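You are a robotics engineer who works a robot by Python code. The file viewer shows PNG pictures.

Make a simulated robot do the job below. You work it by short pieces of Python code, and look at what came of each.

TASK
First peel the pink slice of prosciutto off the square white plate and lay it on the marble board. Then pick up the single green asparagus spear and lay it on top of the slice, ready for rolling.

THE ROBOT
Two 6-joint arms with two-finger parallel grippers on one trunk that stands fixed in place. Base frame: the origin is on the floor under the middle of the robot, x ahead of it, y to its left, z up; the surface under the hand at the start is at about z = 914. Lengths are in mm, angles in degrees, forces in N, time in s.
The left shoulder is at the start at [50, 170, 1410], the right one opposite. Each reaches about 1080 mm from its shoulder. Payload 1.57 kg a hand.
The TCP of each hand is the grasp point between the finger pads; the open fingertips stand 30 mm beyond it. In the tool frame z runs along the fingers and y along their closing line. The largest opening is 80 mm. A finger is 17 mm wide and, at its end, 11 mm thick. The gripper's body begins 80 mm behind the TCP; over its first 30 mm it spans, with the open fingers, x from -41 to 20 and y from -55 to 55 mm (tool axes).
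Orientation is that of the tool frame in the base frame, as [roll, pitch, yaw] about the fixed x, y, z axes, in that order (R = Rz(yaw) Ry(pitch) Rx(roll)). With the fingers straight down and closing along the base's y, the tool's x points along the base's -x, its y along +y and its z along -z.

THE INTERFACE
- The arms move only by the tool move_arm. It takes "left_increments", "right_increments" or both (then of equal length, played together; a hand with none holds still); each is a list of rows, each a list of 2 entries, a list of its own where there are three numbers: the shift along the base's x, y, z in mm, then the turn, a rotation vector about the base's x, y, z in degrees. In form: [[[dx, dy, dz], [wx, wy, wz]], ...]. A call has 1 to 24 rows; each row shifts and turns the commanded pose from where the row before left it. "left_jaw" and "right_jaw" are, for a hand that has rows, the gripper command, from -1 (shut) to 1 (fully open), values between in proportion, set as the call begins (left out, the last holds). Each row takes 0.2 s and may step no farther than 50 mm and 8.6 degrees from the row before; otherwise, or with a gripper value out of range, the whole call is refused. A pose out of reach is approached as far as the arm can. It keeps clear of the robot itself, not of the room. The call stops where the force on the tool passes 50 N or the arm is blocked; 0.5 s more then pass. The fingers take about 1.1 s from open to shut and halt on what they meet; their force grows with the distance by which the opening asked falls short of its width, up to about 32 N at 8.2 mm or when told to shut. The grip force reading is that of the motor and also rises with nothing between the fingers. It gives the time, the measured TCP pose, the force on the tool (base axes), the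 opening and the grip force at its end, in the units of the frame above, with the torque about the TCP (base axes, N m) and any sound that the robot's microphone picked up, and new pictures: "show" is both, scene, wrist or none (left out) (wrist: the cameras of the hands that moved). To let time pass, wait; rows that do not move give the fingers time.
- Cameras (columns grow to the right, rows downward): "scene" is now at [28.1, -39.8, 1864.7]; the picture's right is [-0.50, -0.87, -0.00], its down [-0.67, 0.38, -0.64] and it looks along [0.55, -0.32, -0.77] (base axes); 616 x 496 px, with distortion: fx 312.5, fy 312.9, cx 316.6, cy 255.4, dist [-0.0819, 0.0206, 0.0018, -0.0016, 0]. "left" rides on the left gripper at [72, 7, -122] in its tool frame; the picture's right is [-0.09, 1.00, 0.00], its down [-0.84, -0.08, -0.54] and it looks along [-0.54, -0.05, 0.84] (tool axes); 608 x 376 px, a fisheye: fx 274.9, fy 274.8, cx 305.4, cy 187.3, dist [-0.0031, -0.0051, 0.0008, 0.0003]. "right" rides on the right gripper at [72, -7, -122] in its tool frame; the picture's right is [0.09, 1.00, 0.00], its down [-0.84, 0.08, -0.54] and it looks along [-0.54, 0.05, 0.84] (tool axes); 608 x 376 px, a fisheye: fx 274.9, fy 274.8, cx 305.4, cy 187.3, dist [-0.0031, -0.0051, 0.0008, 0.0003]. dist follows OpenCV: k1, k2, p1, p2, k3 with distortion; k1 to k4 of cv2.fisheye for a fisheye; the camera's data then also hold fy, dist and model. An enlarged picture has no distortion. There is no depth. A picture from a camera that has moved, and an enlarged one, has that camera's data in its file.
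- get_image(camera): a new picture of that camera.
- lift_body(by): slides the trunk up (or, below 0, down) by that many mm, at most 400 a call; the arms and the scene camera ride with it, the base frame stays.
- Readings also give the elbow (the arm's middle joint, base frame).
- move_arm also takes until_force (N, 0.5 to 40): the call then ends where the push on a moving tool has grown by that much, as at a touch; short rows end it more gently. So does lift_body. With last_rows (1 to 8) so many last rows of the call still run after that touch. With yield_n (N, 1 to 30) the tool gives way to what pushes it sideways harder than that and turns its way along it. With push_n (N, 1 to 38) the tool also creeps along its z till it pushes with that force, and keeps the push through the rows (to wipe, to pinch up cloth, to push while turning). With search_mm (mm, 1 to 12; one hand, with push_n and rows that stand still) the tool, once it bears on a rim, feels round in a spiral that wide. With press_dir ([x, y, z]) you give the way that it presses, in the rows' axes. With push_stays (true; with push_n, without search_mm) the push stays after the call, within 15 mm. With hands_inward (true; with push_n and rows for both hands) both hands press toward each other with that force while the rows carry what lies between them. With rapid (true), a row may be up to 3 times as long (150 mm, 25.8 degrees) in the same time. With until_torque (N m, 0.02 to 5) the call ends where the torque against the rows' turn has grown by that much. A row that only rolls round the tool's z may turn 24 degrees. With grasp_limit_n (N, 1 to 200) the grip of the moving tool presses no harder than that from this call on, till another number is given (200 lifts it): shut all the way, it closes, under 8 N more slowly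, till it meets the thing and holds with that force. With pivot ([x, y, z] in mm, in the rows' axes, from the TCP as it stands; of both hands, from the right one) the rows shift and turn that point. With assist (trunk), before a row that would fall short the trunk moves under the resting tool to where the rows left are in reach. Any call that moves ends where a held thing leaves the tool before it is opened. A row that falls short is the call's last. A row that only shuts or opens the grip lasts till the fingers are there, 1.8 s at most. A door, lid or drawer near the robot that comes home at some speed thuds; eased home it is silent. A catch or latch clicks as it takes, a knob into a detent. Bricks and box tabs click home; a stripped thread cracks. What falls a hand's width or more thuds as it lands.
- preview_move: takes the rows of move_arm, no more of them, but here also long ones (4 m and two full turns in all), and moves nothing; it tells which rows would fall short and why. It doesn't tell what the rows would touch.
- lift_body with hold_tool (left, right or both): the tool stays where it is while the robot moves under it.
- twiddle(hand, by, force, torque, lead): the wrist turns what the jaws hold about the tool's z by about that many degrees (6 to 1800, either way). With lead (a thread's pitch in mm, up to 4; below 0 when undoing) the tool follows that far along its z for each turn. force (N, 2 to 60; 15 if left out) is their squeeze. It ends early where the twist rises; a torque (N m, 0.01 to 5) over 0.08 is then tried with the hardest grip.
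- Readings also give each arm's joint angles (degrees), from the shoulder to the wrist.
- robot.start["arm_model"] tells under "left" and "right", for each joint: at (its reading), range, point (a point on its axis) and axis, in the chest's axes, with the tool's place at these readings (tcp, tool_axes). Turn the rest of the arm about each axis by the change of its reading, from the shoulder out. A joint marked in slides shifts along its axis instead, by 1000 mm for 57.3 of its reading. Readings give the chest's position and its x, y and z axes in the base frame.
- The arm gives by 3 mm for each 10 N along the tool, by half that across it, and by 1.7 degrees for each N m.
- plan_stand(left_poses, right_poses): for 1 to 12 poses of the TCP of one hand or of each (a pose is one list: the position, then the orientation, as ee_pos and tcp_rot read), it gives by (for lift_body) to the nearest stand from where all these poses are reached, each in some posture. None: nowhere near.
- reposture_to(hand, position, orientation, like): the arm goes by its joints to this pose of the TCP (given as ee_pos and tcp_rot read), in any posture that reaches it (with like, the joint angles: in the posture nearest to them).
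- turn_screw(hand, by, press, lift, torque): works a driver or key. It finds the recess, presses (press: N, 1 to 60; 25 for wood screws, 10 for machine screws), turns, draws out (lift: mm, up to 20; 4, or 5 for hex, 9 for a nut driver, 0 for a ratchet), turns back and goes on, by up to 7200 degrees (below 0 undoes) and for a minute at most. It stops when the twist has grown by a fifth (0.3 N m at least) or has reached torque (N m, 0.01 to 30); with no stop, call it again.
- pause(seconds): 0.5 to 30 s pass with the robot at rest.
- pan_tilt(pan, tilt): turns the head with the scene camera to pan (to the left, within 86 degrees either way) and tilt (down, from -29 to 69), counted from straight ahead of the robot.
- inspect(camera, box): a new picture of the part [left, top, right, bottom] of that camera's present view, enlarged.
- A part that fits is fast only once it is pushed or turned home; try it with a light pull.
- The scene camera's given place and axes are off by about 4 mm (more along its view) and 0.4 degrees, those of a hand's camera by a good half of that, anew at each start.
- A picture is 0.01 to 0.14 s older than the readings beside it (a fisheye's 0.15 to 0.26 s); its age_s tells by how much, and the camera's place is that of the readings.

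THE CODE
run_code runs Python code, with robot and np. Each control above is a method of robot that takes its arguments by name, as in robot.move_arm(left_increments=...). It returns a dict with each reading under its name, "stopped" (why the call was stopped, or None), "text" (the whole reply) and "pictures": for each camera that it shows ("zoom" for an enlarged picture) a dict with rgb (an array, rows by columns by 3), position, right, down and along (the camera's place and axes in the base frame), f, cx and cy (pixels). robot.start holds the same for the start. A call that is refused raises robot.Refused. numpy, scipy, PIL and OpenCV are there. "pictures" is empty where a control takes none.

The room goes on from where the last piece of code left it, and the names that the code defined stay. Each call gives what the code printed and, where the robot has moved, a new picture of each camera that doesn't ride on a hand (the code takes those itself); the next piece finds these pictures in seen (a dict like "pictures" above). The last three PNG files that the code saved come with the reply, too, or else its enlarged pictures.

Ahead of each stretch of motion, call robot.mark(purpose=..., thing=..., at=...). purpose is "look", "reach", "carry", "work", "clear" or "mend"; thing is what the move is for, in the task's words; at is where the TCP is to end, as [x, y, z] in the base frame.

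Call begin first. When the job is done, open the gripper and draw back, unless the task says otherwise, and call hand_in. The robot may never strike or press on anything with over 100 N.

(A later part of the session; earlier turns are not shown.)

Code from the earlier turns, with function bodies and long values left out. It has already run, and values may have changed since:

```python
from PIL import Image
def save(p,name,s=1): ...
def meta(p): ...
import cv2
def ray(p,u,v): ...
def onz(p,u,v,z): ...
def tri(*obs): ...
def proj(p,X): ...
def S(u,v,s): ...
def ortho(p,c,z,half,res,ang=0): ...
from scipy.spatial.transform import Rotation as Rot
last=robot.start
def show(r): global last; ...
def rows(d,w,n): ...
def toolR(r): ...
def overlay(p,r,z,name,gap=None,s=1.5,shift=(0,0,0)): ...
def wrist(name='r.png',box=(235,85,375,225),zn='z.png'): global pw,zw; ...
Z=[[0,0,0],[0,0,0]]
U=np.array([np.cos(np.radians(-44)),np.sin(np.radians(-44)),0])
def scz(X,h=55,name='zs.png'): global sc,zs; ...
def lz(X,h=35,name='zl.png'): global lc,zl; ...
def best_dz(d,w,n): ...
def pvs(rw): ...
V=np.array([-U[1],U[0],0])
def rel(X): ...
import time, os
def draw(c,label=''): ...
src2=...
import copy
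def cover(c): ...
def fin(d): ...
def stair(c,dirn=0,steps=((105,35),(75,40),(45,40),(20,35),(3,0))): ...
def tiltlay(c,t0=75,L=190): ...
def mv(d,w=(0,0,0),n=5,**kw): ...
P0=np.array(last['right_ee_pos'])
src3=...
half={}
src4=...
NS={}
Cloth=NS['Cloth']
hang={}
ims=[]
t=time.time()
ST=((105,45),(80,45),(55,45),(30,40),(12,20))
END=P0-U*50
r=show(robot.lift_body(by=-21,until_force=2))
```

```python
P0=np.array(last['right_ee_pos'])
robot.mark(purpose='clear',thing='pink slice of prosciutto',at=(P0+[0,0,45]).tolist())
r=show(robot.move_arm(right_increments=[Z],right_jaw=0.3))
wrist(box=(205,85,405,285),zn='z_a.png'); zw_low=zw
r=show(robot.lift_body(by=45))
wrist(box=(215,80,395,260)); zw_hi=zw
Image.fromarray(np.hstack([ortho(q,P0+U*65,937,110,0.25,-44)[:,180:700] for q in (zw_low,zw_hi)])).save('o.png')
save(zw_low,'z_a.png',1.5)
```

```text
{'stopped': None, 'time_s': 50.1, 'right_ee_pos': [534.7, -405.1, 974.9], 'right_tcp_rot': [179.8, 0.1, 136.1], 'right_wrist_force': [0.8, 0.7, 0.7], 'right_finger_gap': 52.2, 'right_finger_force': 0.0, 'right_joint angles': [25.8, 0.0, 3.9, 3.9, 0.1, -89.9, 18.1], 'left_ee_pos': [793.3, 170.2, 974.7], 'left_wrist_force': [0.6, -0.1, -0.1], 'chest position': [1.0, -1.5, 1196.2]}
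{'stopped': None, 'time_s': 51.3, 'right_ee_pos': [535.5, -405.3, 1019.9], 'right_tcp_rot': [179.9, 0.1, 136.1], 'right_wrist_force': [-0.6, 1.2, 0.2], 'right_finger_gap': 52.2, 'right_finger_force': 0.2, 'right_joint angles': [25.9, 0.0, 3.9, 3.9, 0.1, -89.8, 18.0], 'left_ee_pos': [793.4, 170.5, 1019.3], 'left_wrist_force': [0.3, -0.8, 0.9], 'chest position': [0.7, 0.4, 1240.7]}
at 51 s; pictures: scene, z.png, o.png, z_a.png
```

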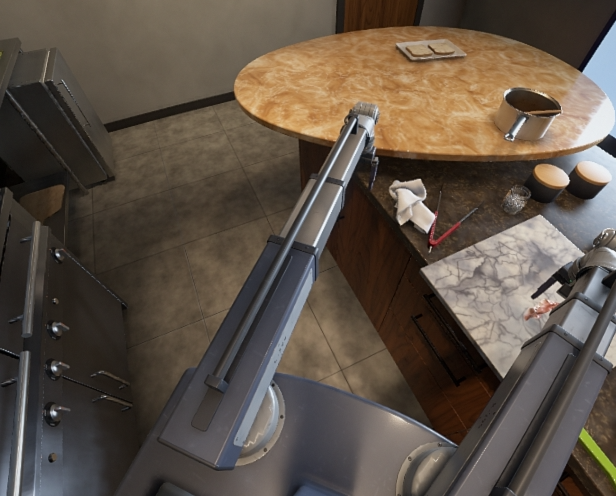

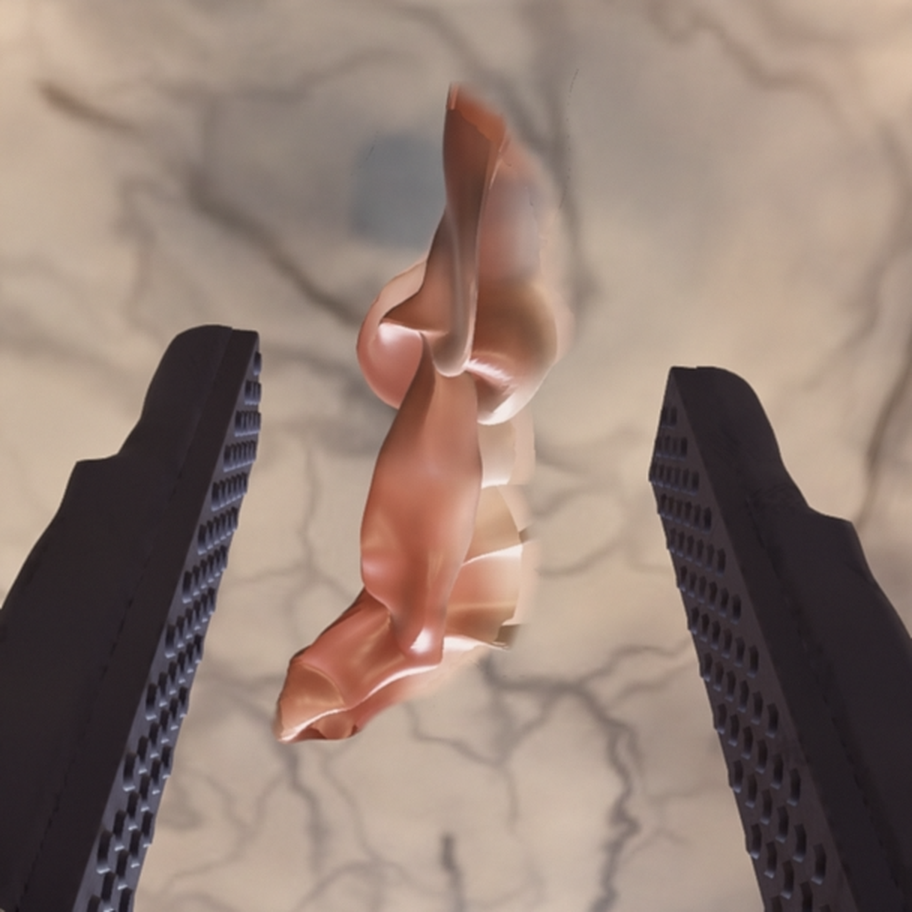

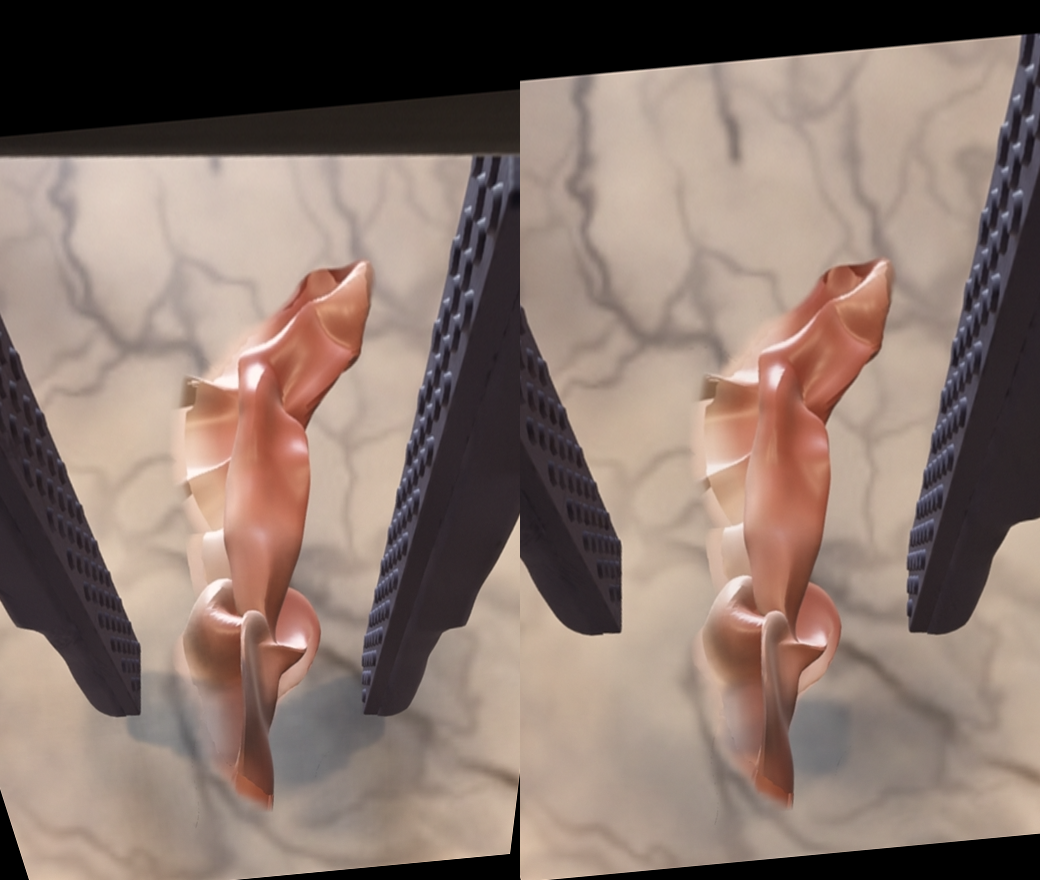

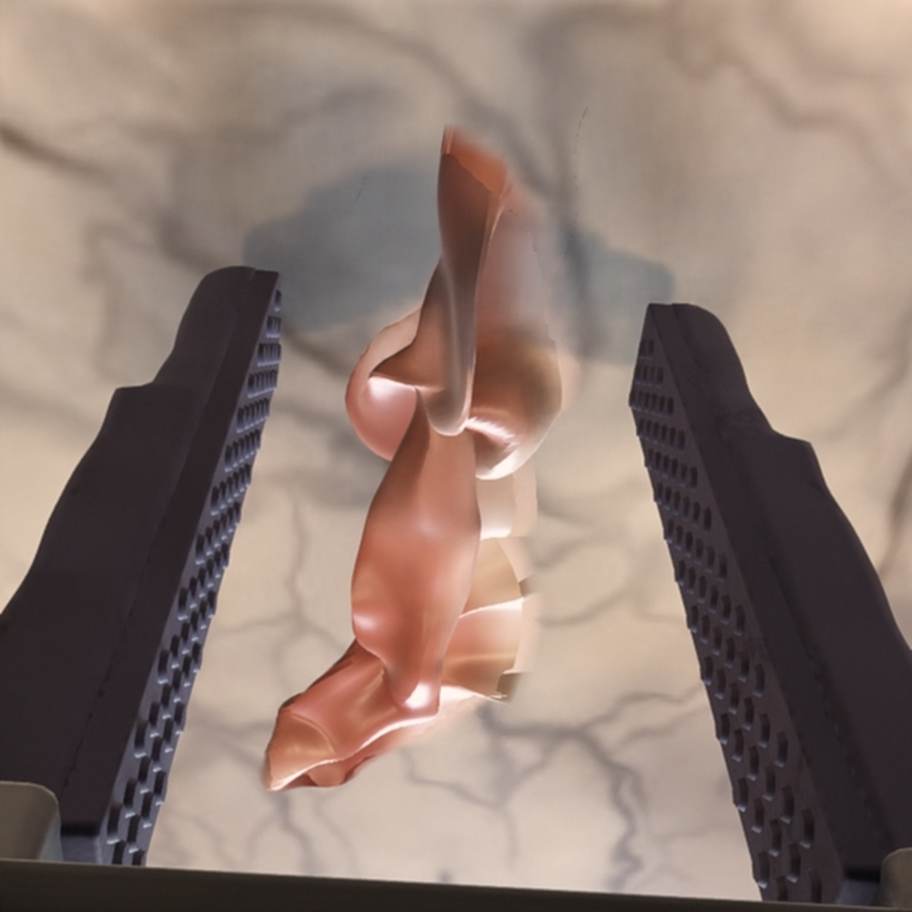

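```python
def wz(X,h,name=None):
    pw_=robot.get_image(camera='right')['pictures']['right']; u,v=proj(pw_,X)[0]
    q=robot.inspect(camera='right',box=[int(u-h),max(0,int(v-h)),int(u+h),int(v+h)])['pictures']['zoom']
    if name: save(q,name,1.5)
    return q
B0=np.array([P0[0],P0[1],937.])
qa=wz(B0+U*15,36,'qa.png'); qb=wz(B0+U*70,40,'qb.png')
scz(B0+U*40,h=19)
```

```text
at 51 s; pictures: qa.png, qb.png, zs.png
```

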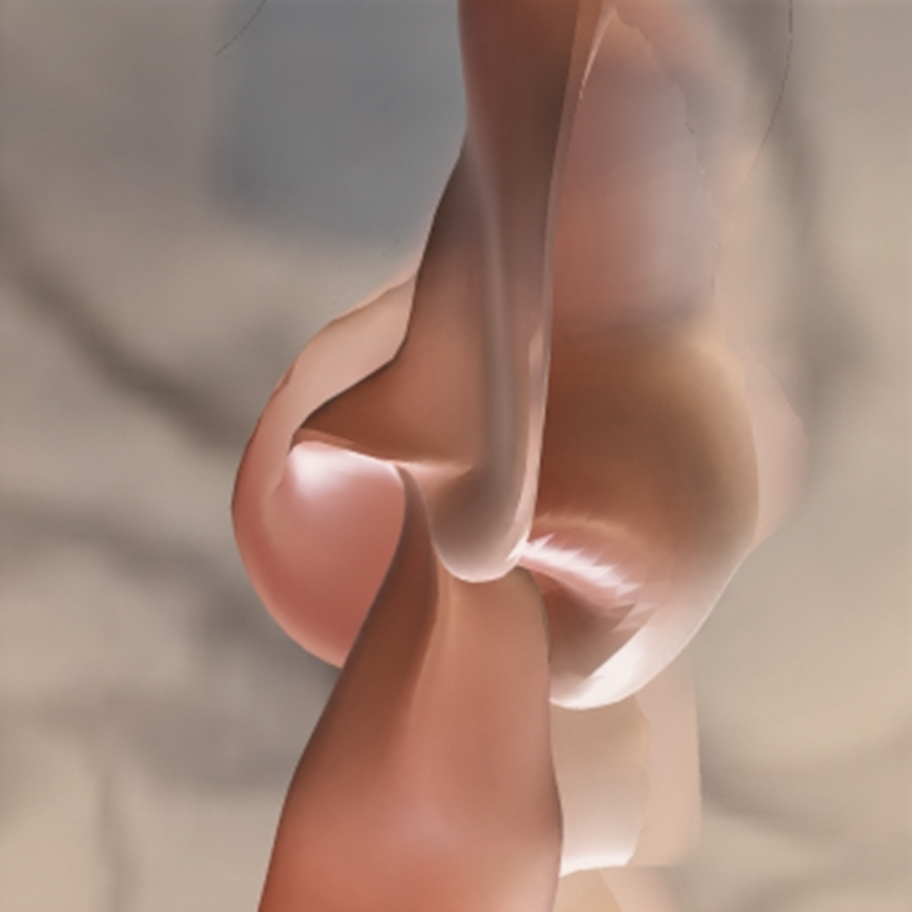

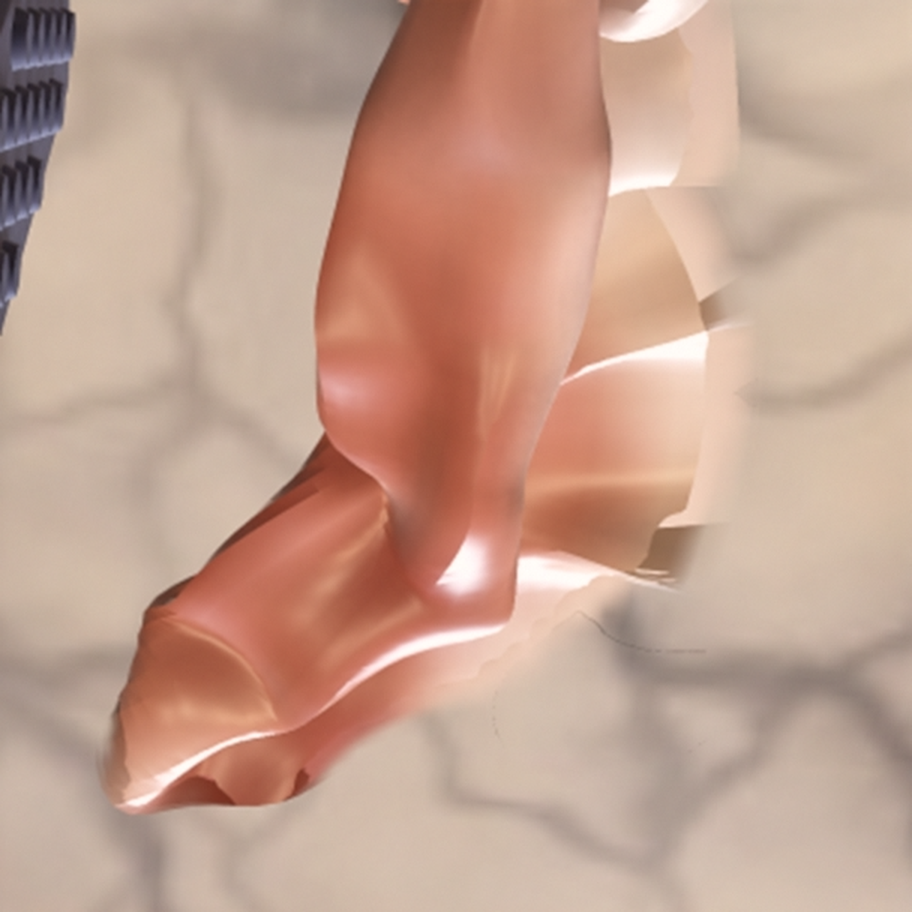

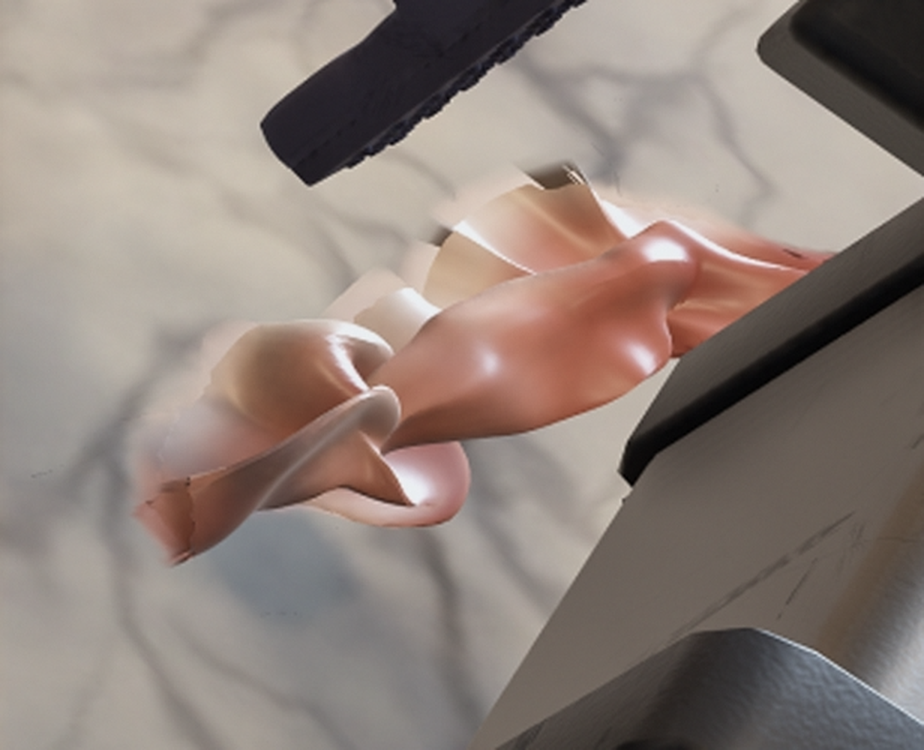

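```python
def regrip(d,idx):
    d.pin=np.array(idx); ctr=d.x[d.pin].mean(0); d.loc=d.x[d.pin]-ctr; d.pose=np.r_[ctr,0,0,0]; d.held=True; return ctr
def top(d,l):
    im=draw(d)[:,480:].copy(); cv2.putText(im,f'{l} {cover(d):.2f}',(2,12),0,0.42,(0,0,0)); return im
ims=[]; t=time.time(); laid={}
for key in [(2.,13,9,1.),(3.5,13,9,1.),(3.5,13,9,.05),(5.,13,9,.05),(3.,11,7,1.)]:
    c=Cloth(Lg=key[0],mu=.5,nu=key[1],nv=key[2],oval=False,comp=key[3]); c.go([0]*6,.3,close=True); c.go([0,0,200,0,0,0],1.8); c.go([0,0,200,0,0,0],.5)
    d=stair(c,0,((105,45),(80,45),(55,45),(28,40),(7,0))); laid[key]=d
    row=[top(d,str(key))]
    g=d.x.reshape(d.nu,d.nv,3); m=d.nu//2
    j=0 if g[m-1:m+2,0,2].mean()>g[m-1:m+2,-1,2].mean() else d.nv-1
    sg=np.sign(g[m,j,1]-g[m,:,1].mean())
    for idx,dist in (([m,m+1],50),([m,m+1],85),([m,m+1],120),([m-1,m+2],85)):
        e=copy.deepcopy(d); ctr=regrip(e,[i*d.nv+j for i in idx]); e.go([ctr[0],ctr[1]+sg*dist,2,0,0,0],1.5); fin(e); row.append(top(e,f'{idx} {dist}'))
    ims.append(np.hstack(row))
print(time.time()-t)
Image.fromarray(np.vstack(ims)).save('sim.png')
def relB(X): 
    d=np.array(X)-B0; return np.round([d@U,d@V,d[2]],1)
for nm,a,b in [('w1',(548,189),(662,527)),('w2',(453,231),(708,331)),('w3',(414,290),(675,185)),('spine far',(663,248),(468,562))]:
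    X,e=tri((zs,*S(*a,1.5)),(qb,*S(*b,1.5))); print(nm,e,relB(X),relB(onz(qb,*S(*b,1.5),939)))
X,e=tri((zs,*S(385,388,1.5)),(qa,*S(483,578,1.5))); print('fin',e,relB(X))
```

```text
49.507039308547974
w1 [0.1, 0.1] [70.9 16.2  6.1] [73.9 16.7  2. ]
w2 [0.1, 0.1] [52.3 17.5  5.7] [54.7 18.1  2. ]
w3 [0.3, 0.3] [41.  13.6  3.6] [41.9 14.   2. ]
spine far [0.0, 0.0] [68.   0.7 16.5] [78.9  1.2  2. ]
fin [0.9, 0.9] [16.7  2.3 11.3]
at 51 s; pictures: sim.png
```

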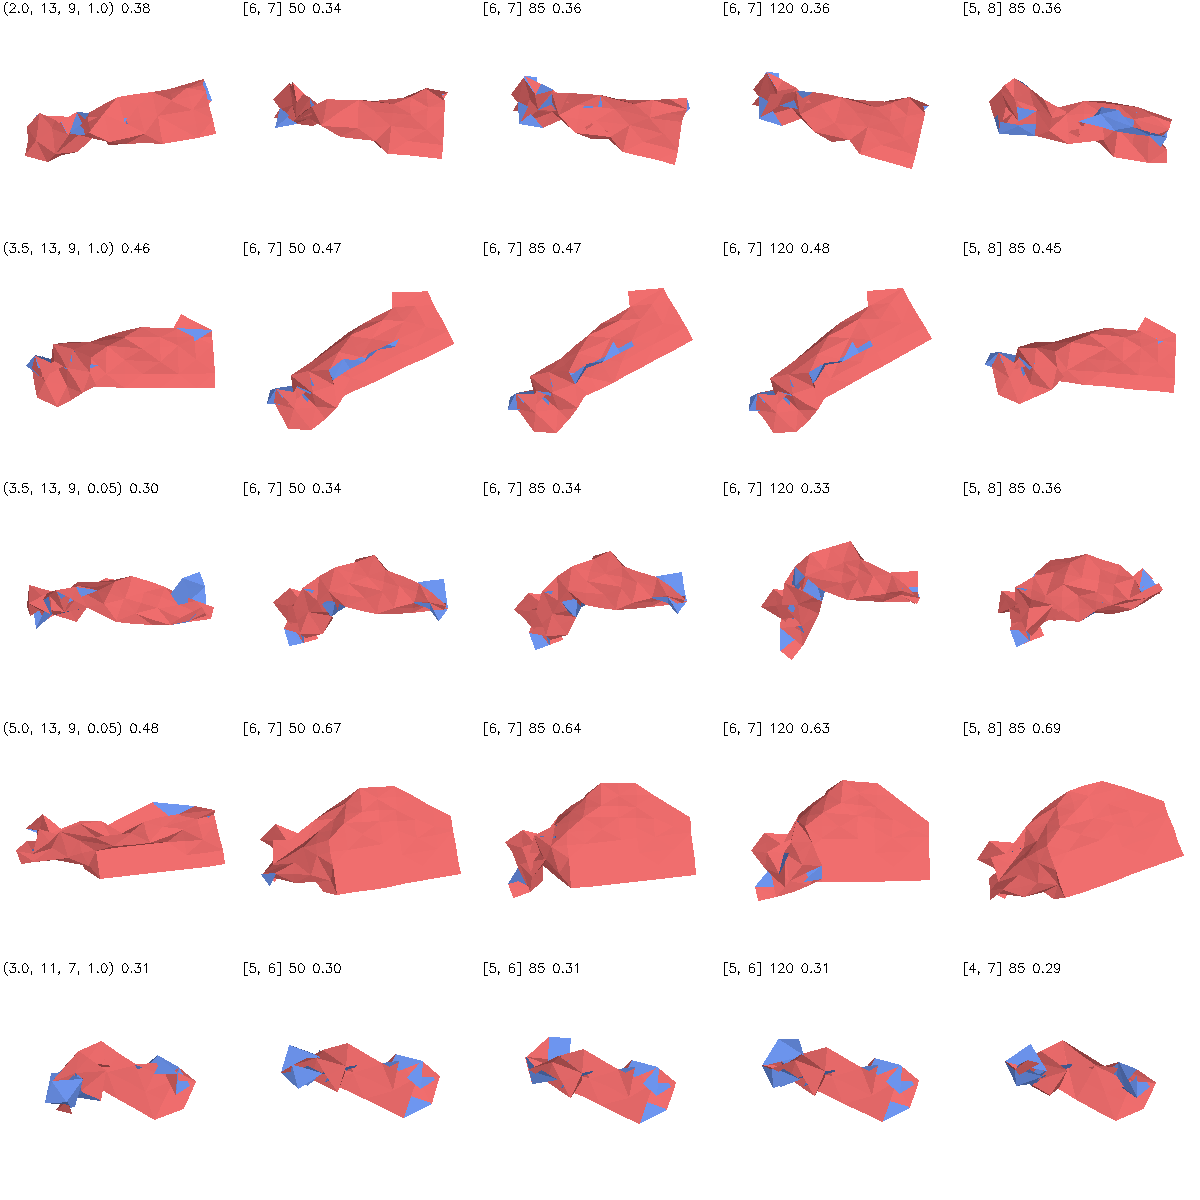

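```python
T=B0+U*55+V*17
robot.mark(purpose='mend',thing='pink slice of prosciutto',at=[T[0],T[1],968])
p=np.array(last['right_ee_pos'])
r=mv(T-p,[0,0,90],n=8,right_jaw=18/40-1)
r=show(robot.lift_body(by=-35))
wrist(box=(175,40,435,260))
overlay(zw,r,938,'ov.png')
```

```text
ok [-1.5 -1.  -0.5  0.   0.5  1. ] dz 0.0
Traceback (most recent call last):
  File "code34", line 5, in <module>
    r=mv(T-p,[0,0,90],n=8,right_jaw=18/40-1)
  File "code24", line 9, in mv
    return show(robot.move_arm(right_increments=mk(dz,n),**kw))
                ~~~~~~~~~~~~~~^^^^^^^^^^^^^^^^^^^^^^^^^^^^^^^^
Refused: row 2 steps farther than a row can; nothing moved
at 51 s; pictures: scene
```

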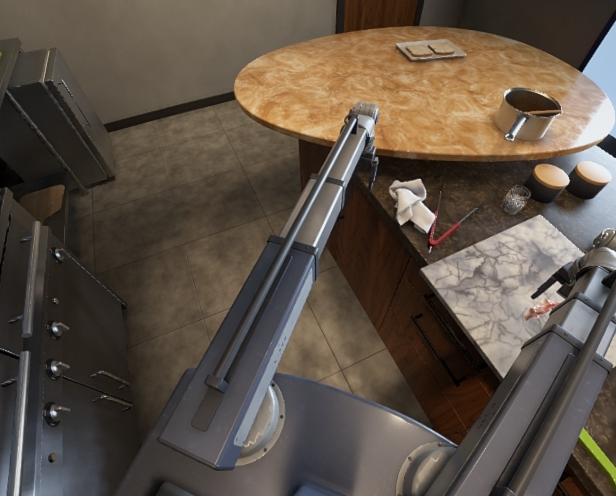

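```python
def rows(d,w,n):
    k=np.minimum(np.minimum(np.arange(n)+.5,n-np.arange(n)-.5),min(2.5,n/2)); k=k/k.sum()
    return [[(np.array(d,float)*q).tolist(),(np.array(w,float)*q).tolist()] for q in k]
r=mv(T-p,[0,0,90],n=14,right_jaw=18/40-1)
r=show(robot.lift_body(by=-35))
wrist(box=(175,40,435,260))
overlay(zw,r,938,'ov.png')
```

```text
ok [-3.  -1.5 -1.  -0.5  0.   0.5  1.   1.5  2.5] dz 0.0
{'stopped': None, 'time_s': 54.5, 'right_ee_pos': [585.7, -431.1, 1020.2], 'right_tcp_rot': [179.9, -0.1, -134.0], 'right_wrist_force': [0.0, -0.2, -1.0], 'right_finger_gap': 18.4, 'right_finger_force': 0.0, 'right_joint angles': [26.0, 0.0, 5.7, 5.7, 0.1, -90.2, -72.0], 'left_ee_pos': [793.4, 170.5, 1019.3], 'left_wrist_force': [-0.5, -0.5, 0.2], 'chest position': [0.7, 0.4, 1240.7]}
{'stopped': None, 'time_s': 55.6, 'right_ee_pos': [587.1, -430.9, 984.9], 'right_tcp_rot': [179.7, 0.0, -134.0], 'right_wrist_force': [0.0, 0.7, -0.4], 'right_finger_gap': 18.4, 'right_finger_force': 0.2, 'right_joint angles': [26.0, 0.0, 5.7, 5.7, 0.1, -90.2, -72.0], 'left_ee_pos': [793.3, 170.4, 985.6], 'left_wrist_force': [0.2, 0.2, -0.6], 'chest position': [1.5, 0.1, 1205.2]}
at 56 s; pictures: scene, r.png, z.png, ov.png
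```

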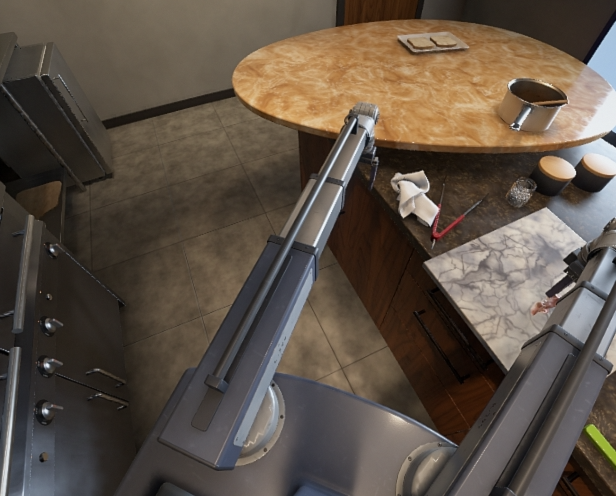

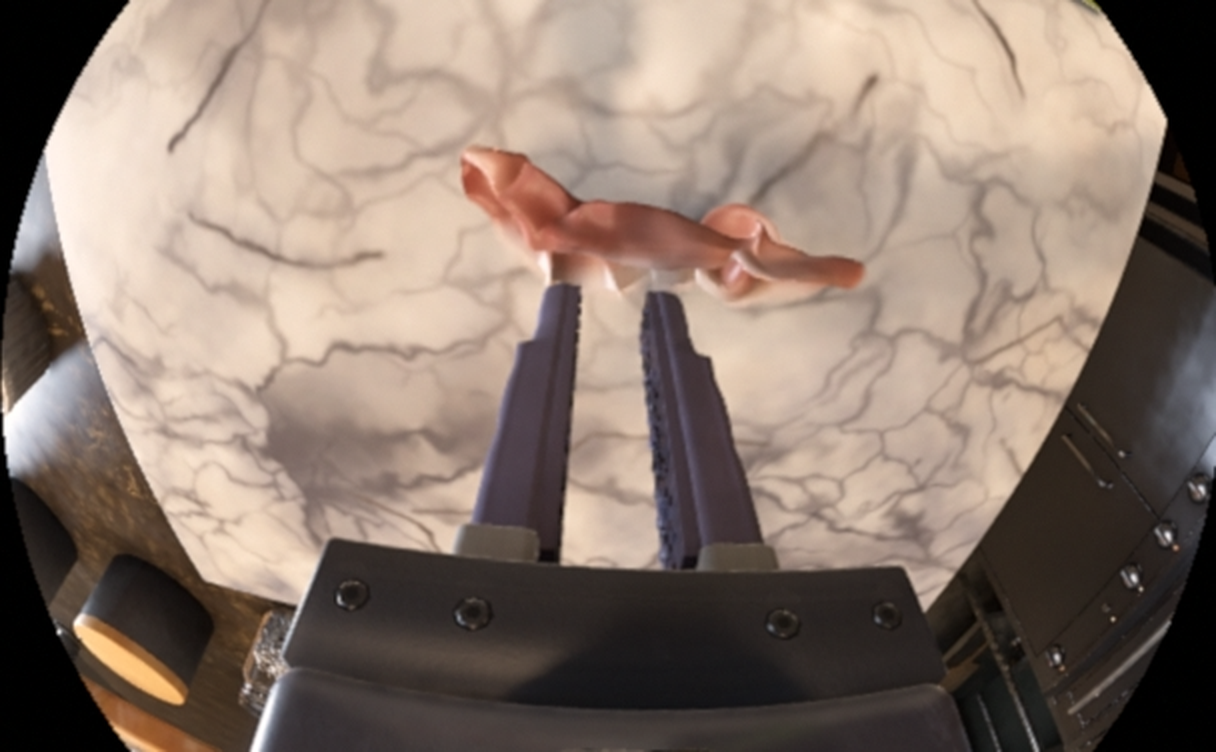

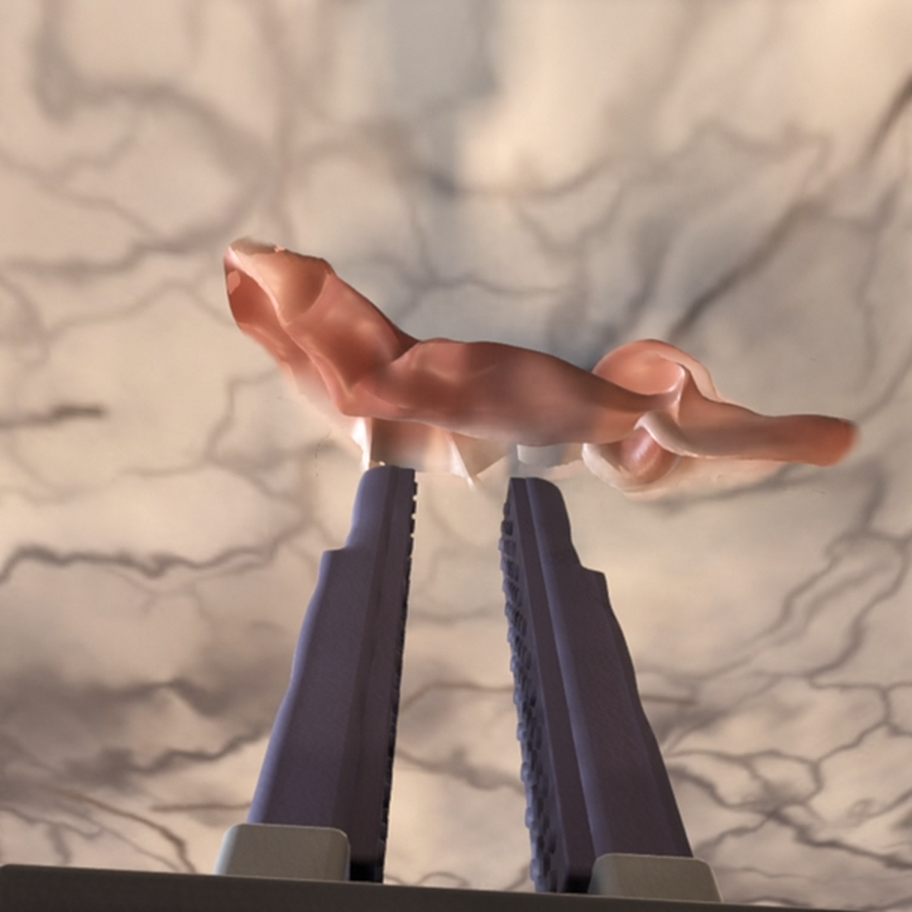

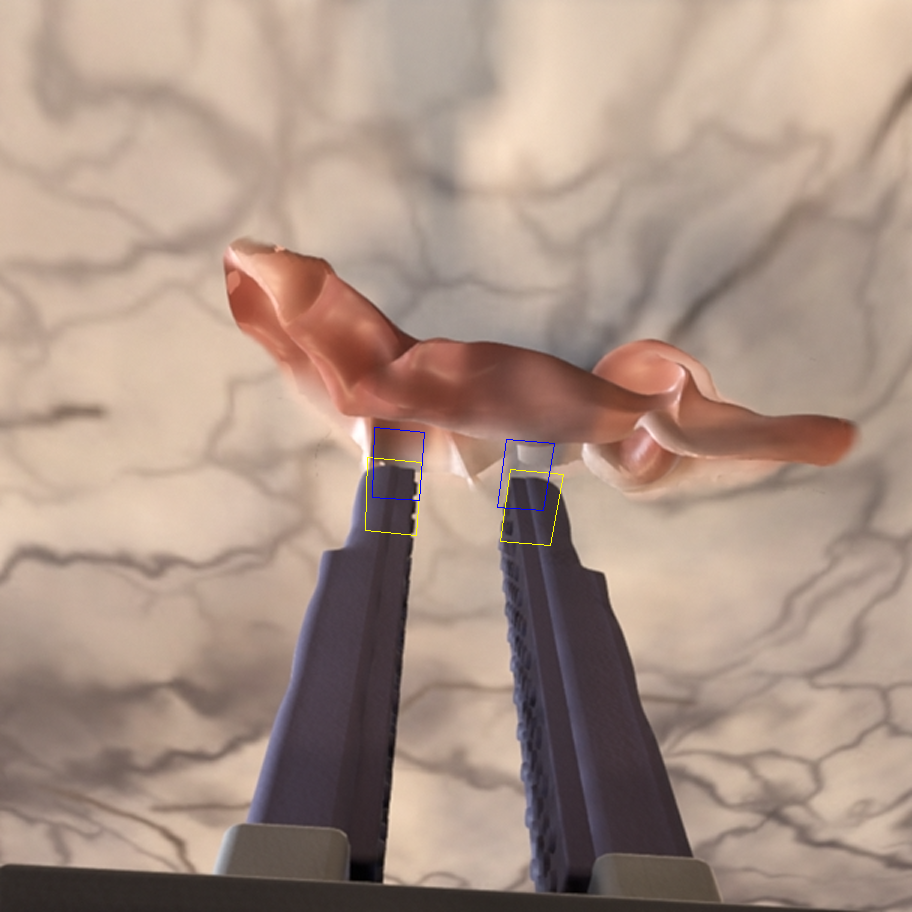

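```python
r=show(robot.lift_body(by=-22,until_force=1.5))
wrist(box=(175,40,435,260),zn='z_a.png')
```

```text
{'stopped': 'the force on the tool changed by as much as was asked; the commanded pose is now the measured one', 'time_s': 57.7, 'right_ee_pos': [586.6, -430.1, 965.4], 'right_tcp_rot': [179.7, 0.0, -134.0], 'right_wrist_force': [0.5, -0.2, 4.8], 'right_finger_gap': 18.4, 'right_finger_force': 0.4, 'right_joint angles': [26.0, 0.0, 5.7, 5.7, 0.1, -90.3, -71.9], 'left_ee_pos': [792.7, 170.6, 964.9], 'left_wrist_force': [-0.7, -0.3, -0.2], 'chest position': [0.4, -0.2, 1185.5]}
at 58 s; pictures: scene, r.png, z_a.png
```

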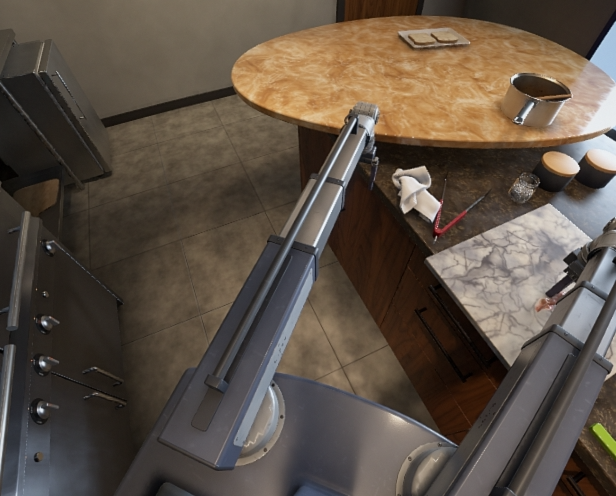

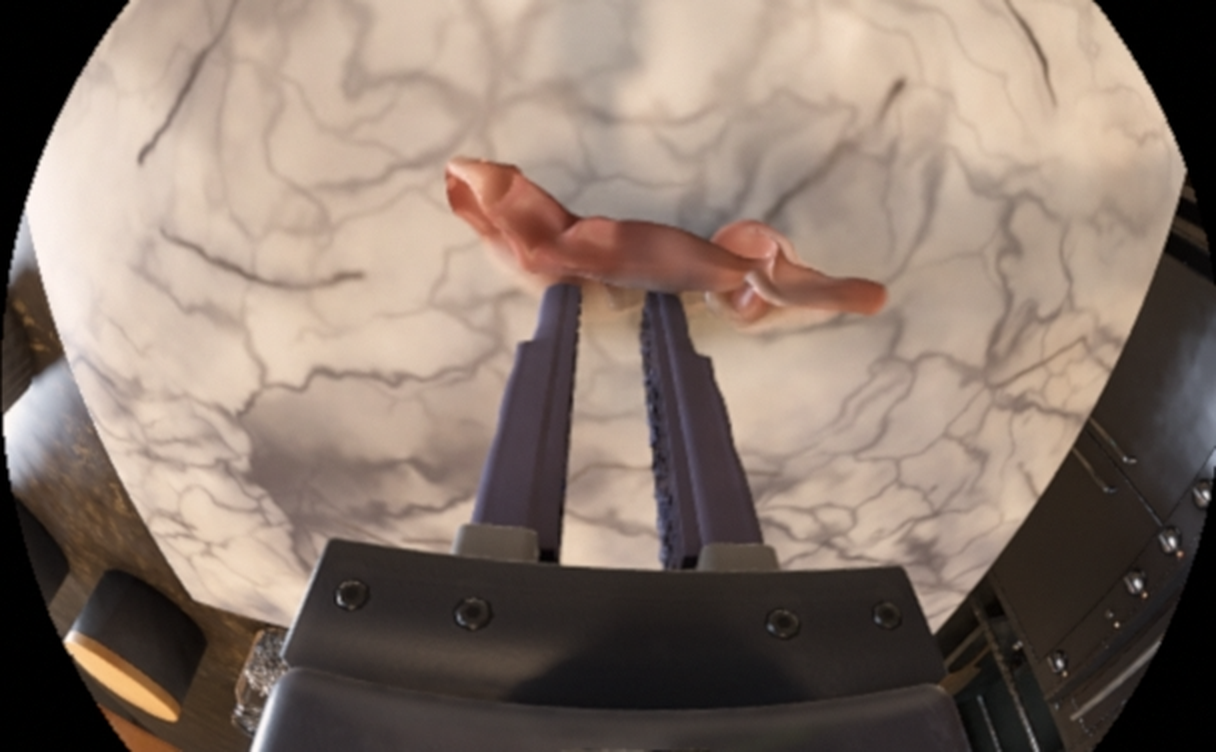

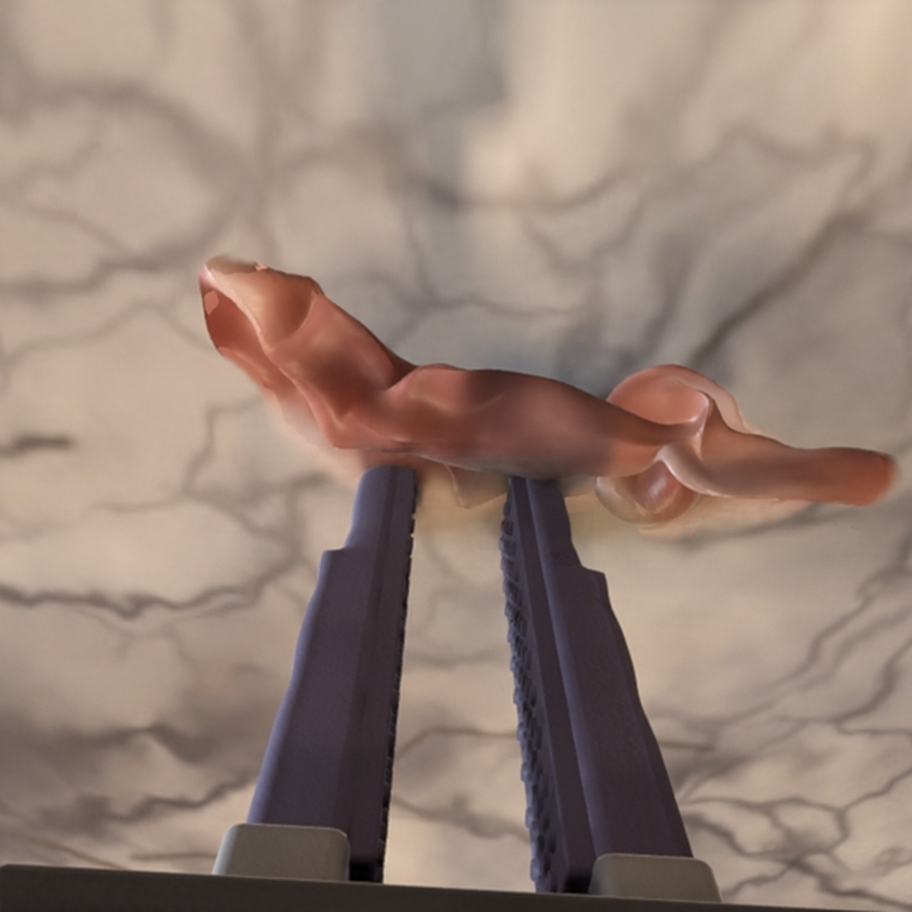

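```python
T=np.array(last['right_ee_pos'])+V*20
robot.mark(purpose='mend',thing='pink slice of prosciutto',at=T.tolist())
r=mv(V*20,n=5)
wrist(box=(175,40,435,260))
```

```text
ok [-3.  -2.  -1.5 -1.  -0.5  0.   0.5  1.   1.5  2.5] dz 0.0
{'stopped': None, 'time_s': 58.9, 'right_ee_pos': [599.4, -415.4, 964.5], 'right_tcp_rot': [179.7, -0.1, -134.0], 'right_wrist_force': [-0.2, -0.7, 4.8], 'right_finger_gap': 18.4, 'right_finger_force': 0.0, 'right_joint angles': [24.2, 0.0, 5.8, 5.8, 0.0, -90.3, -70.1], 'left_ee_pos': [792.6, 170.5, 964.9], 'left_wrist_force': [0.4, -0.6, 0.0], 'chest position': [0.4, -0.3, 1185.6]}
at 59 s; pictures: scene, r.png, z.png
```

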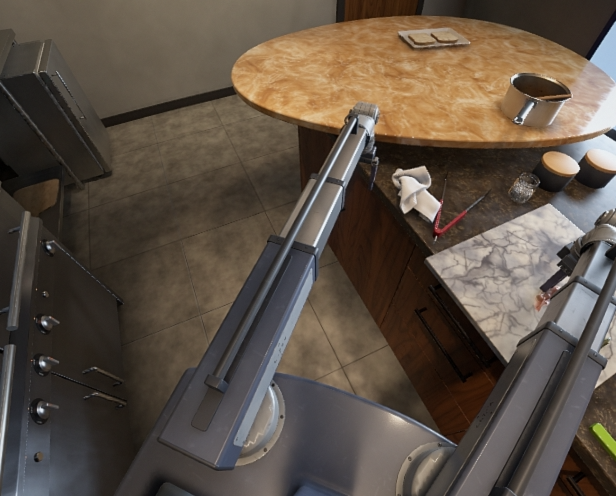

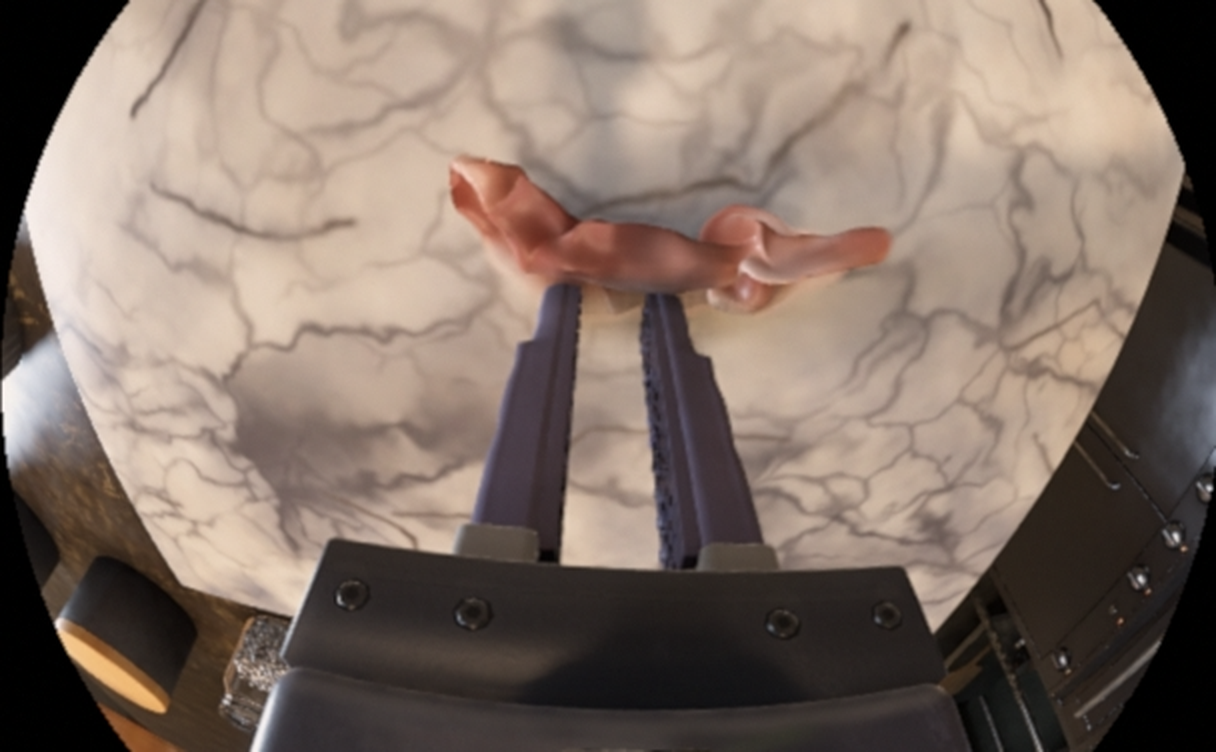

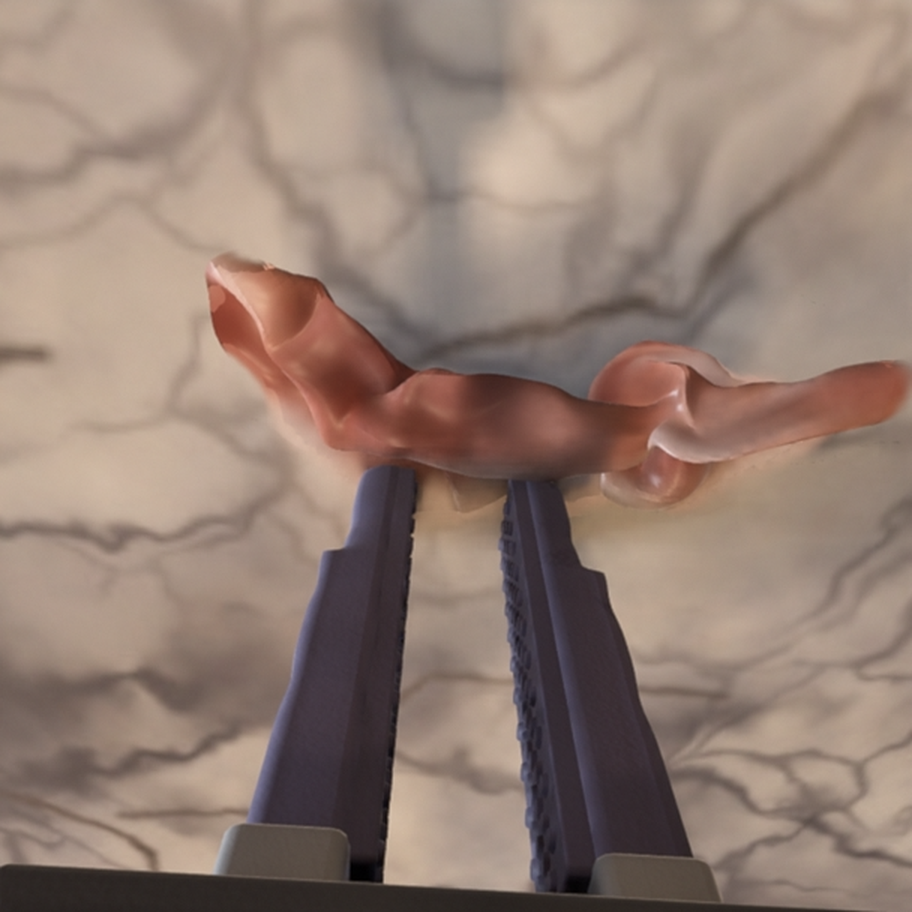

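```python
def Rtool(yaw,tilt=0):
    # tilt>0: the +y finger is the lower one
    R0=Rot.from_euler('xyz',[180,0,yaw],degrees=True)
    return R0*Rot.from_rotvec([tilt,0,0],degrees=True)
def goto(xy,Rt,n,**kw):
    Rc=Rot.from_euler('xyz',last['right_tcp_rot'],degrees=True); p=np.array(last['right_ee_pos'])
    w=(Rt*Rc.inv()).as_rotvec(degrees=True); d=[xy[0]-p[0],xy[1]-p[1],0]
    def mk(dz,n):
        rw=rows(d,w,n); R=Rc
        for q in rw:
            R2=Rot.from_rotvec(q[1],degrees=True)*R
            q[0][2]=float(220*(R2.as_matrix()[2,2]-R.as_matrix()[2,2])); R=R2
        rw[0][0][2]+=float(dz); return rw
    g=np.arange(-2.5,2.51,0.5)
    ok=np.array([all(pvs(mk(dz,k))=='ok' for k in {n,min(24,2*n),24}) for dz in g])
    sc_=[min([abs(dz-b) for b in g[~ok]]+[1.])-0.05*abs(dz) if o else -9-abs(dz) for dz,o in zip(g,ok)]
    dz=g[int(np.argmax(sc_))]; print('ok',g[ok],'dz',dz)
    return show(robot.move_arm(right_increments=mk(dz,n),**kw))
print(Rtool(136,4.5).as_matrix().round(3))
p=np.array(last['right_ee_pos']); T=p-V*8.5-U*2
robot.mark(purpose='mend',thing='pink slice of prosciutto',at=[T[0],T[1],966])
r=show(robot.lift_body(by=26))
zw_b=wz([p[0],p[1],936],110)
r=goto(T,Rtool(136,4.5),14,right_jaw=-0.95)
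wrist(box=(205,70,405,270))
overlay(zw,r,936,'ov.png')
scz([p[0],p[1],936],h=22)
```

```text
[[-0.719  0.693 -0.055]
 [ 0.695  0.717 -0.056]
 [-0.    -0.078 -0.997]]
{'stopped': None, 'time_s': 60.0, 'right_ee_pos': [601.6, -416.9, 990.9], 'right_tcp_rot': [179.7, 0.0, -134.0], 'right_wrist_force': [-0.7, -0.2, 0.1], 'right_finger_gap': 18.4, 'right_finger_force': 0.0, 'right_joint angles': [24.2, 0.0, 5.8, 5.8, 0.2, -90.2, -70.1], 'left_ee_pos': [793.4, 169.8, 991.0], 'left_wrist_force': [-1.1, -0.5, 0.4], 'chest position': [0.0, -0.9, 1211.0]}
ok [-1.5 -1.  -0.5  0.   0.5  1.   1.5  2.   2.5] dz 0.0
{'stopped': None, 'time_s': 63.3, 'right_ee_pos': [591.7, -420.3, 992.9], 'right_tcp_rot': [-175.5, 0.0, 135.9], 'right_wrist_force': [-0.3, -0.2, 0.0], 'right_finger_gap': 0.6, 'right_finger_force': 0.0, 'right_joint angles': [23.3, 0.0, 5.8, 5.8, -4.1, -91.5, 20.7], 'left_ee_pos': [793.3, 169.8, 991.0], 'left_wrist_force': [0.3, 0.2, 0.9], 'chest position': [0.0, -0.9, 1211.0]}
at 63 s; pictures: scene, z.png, ov.png, zs.png
```

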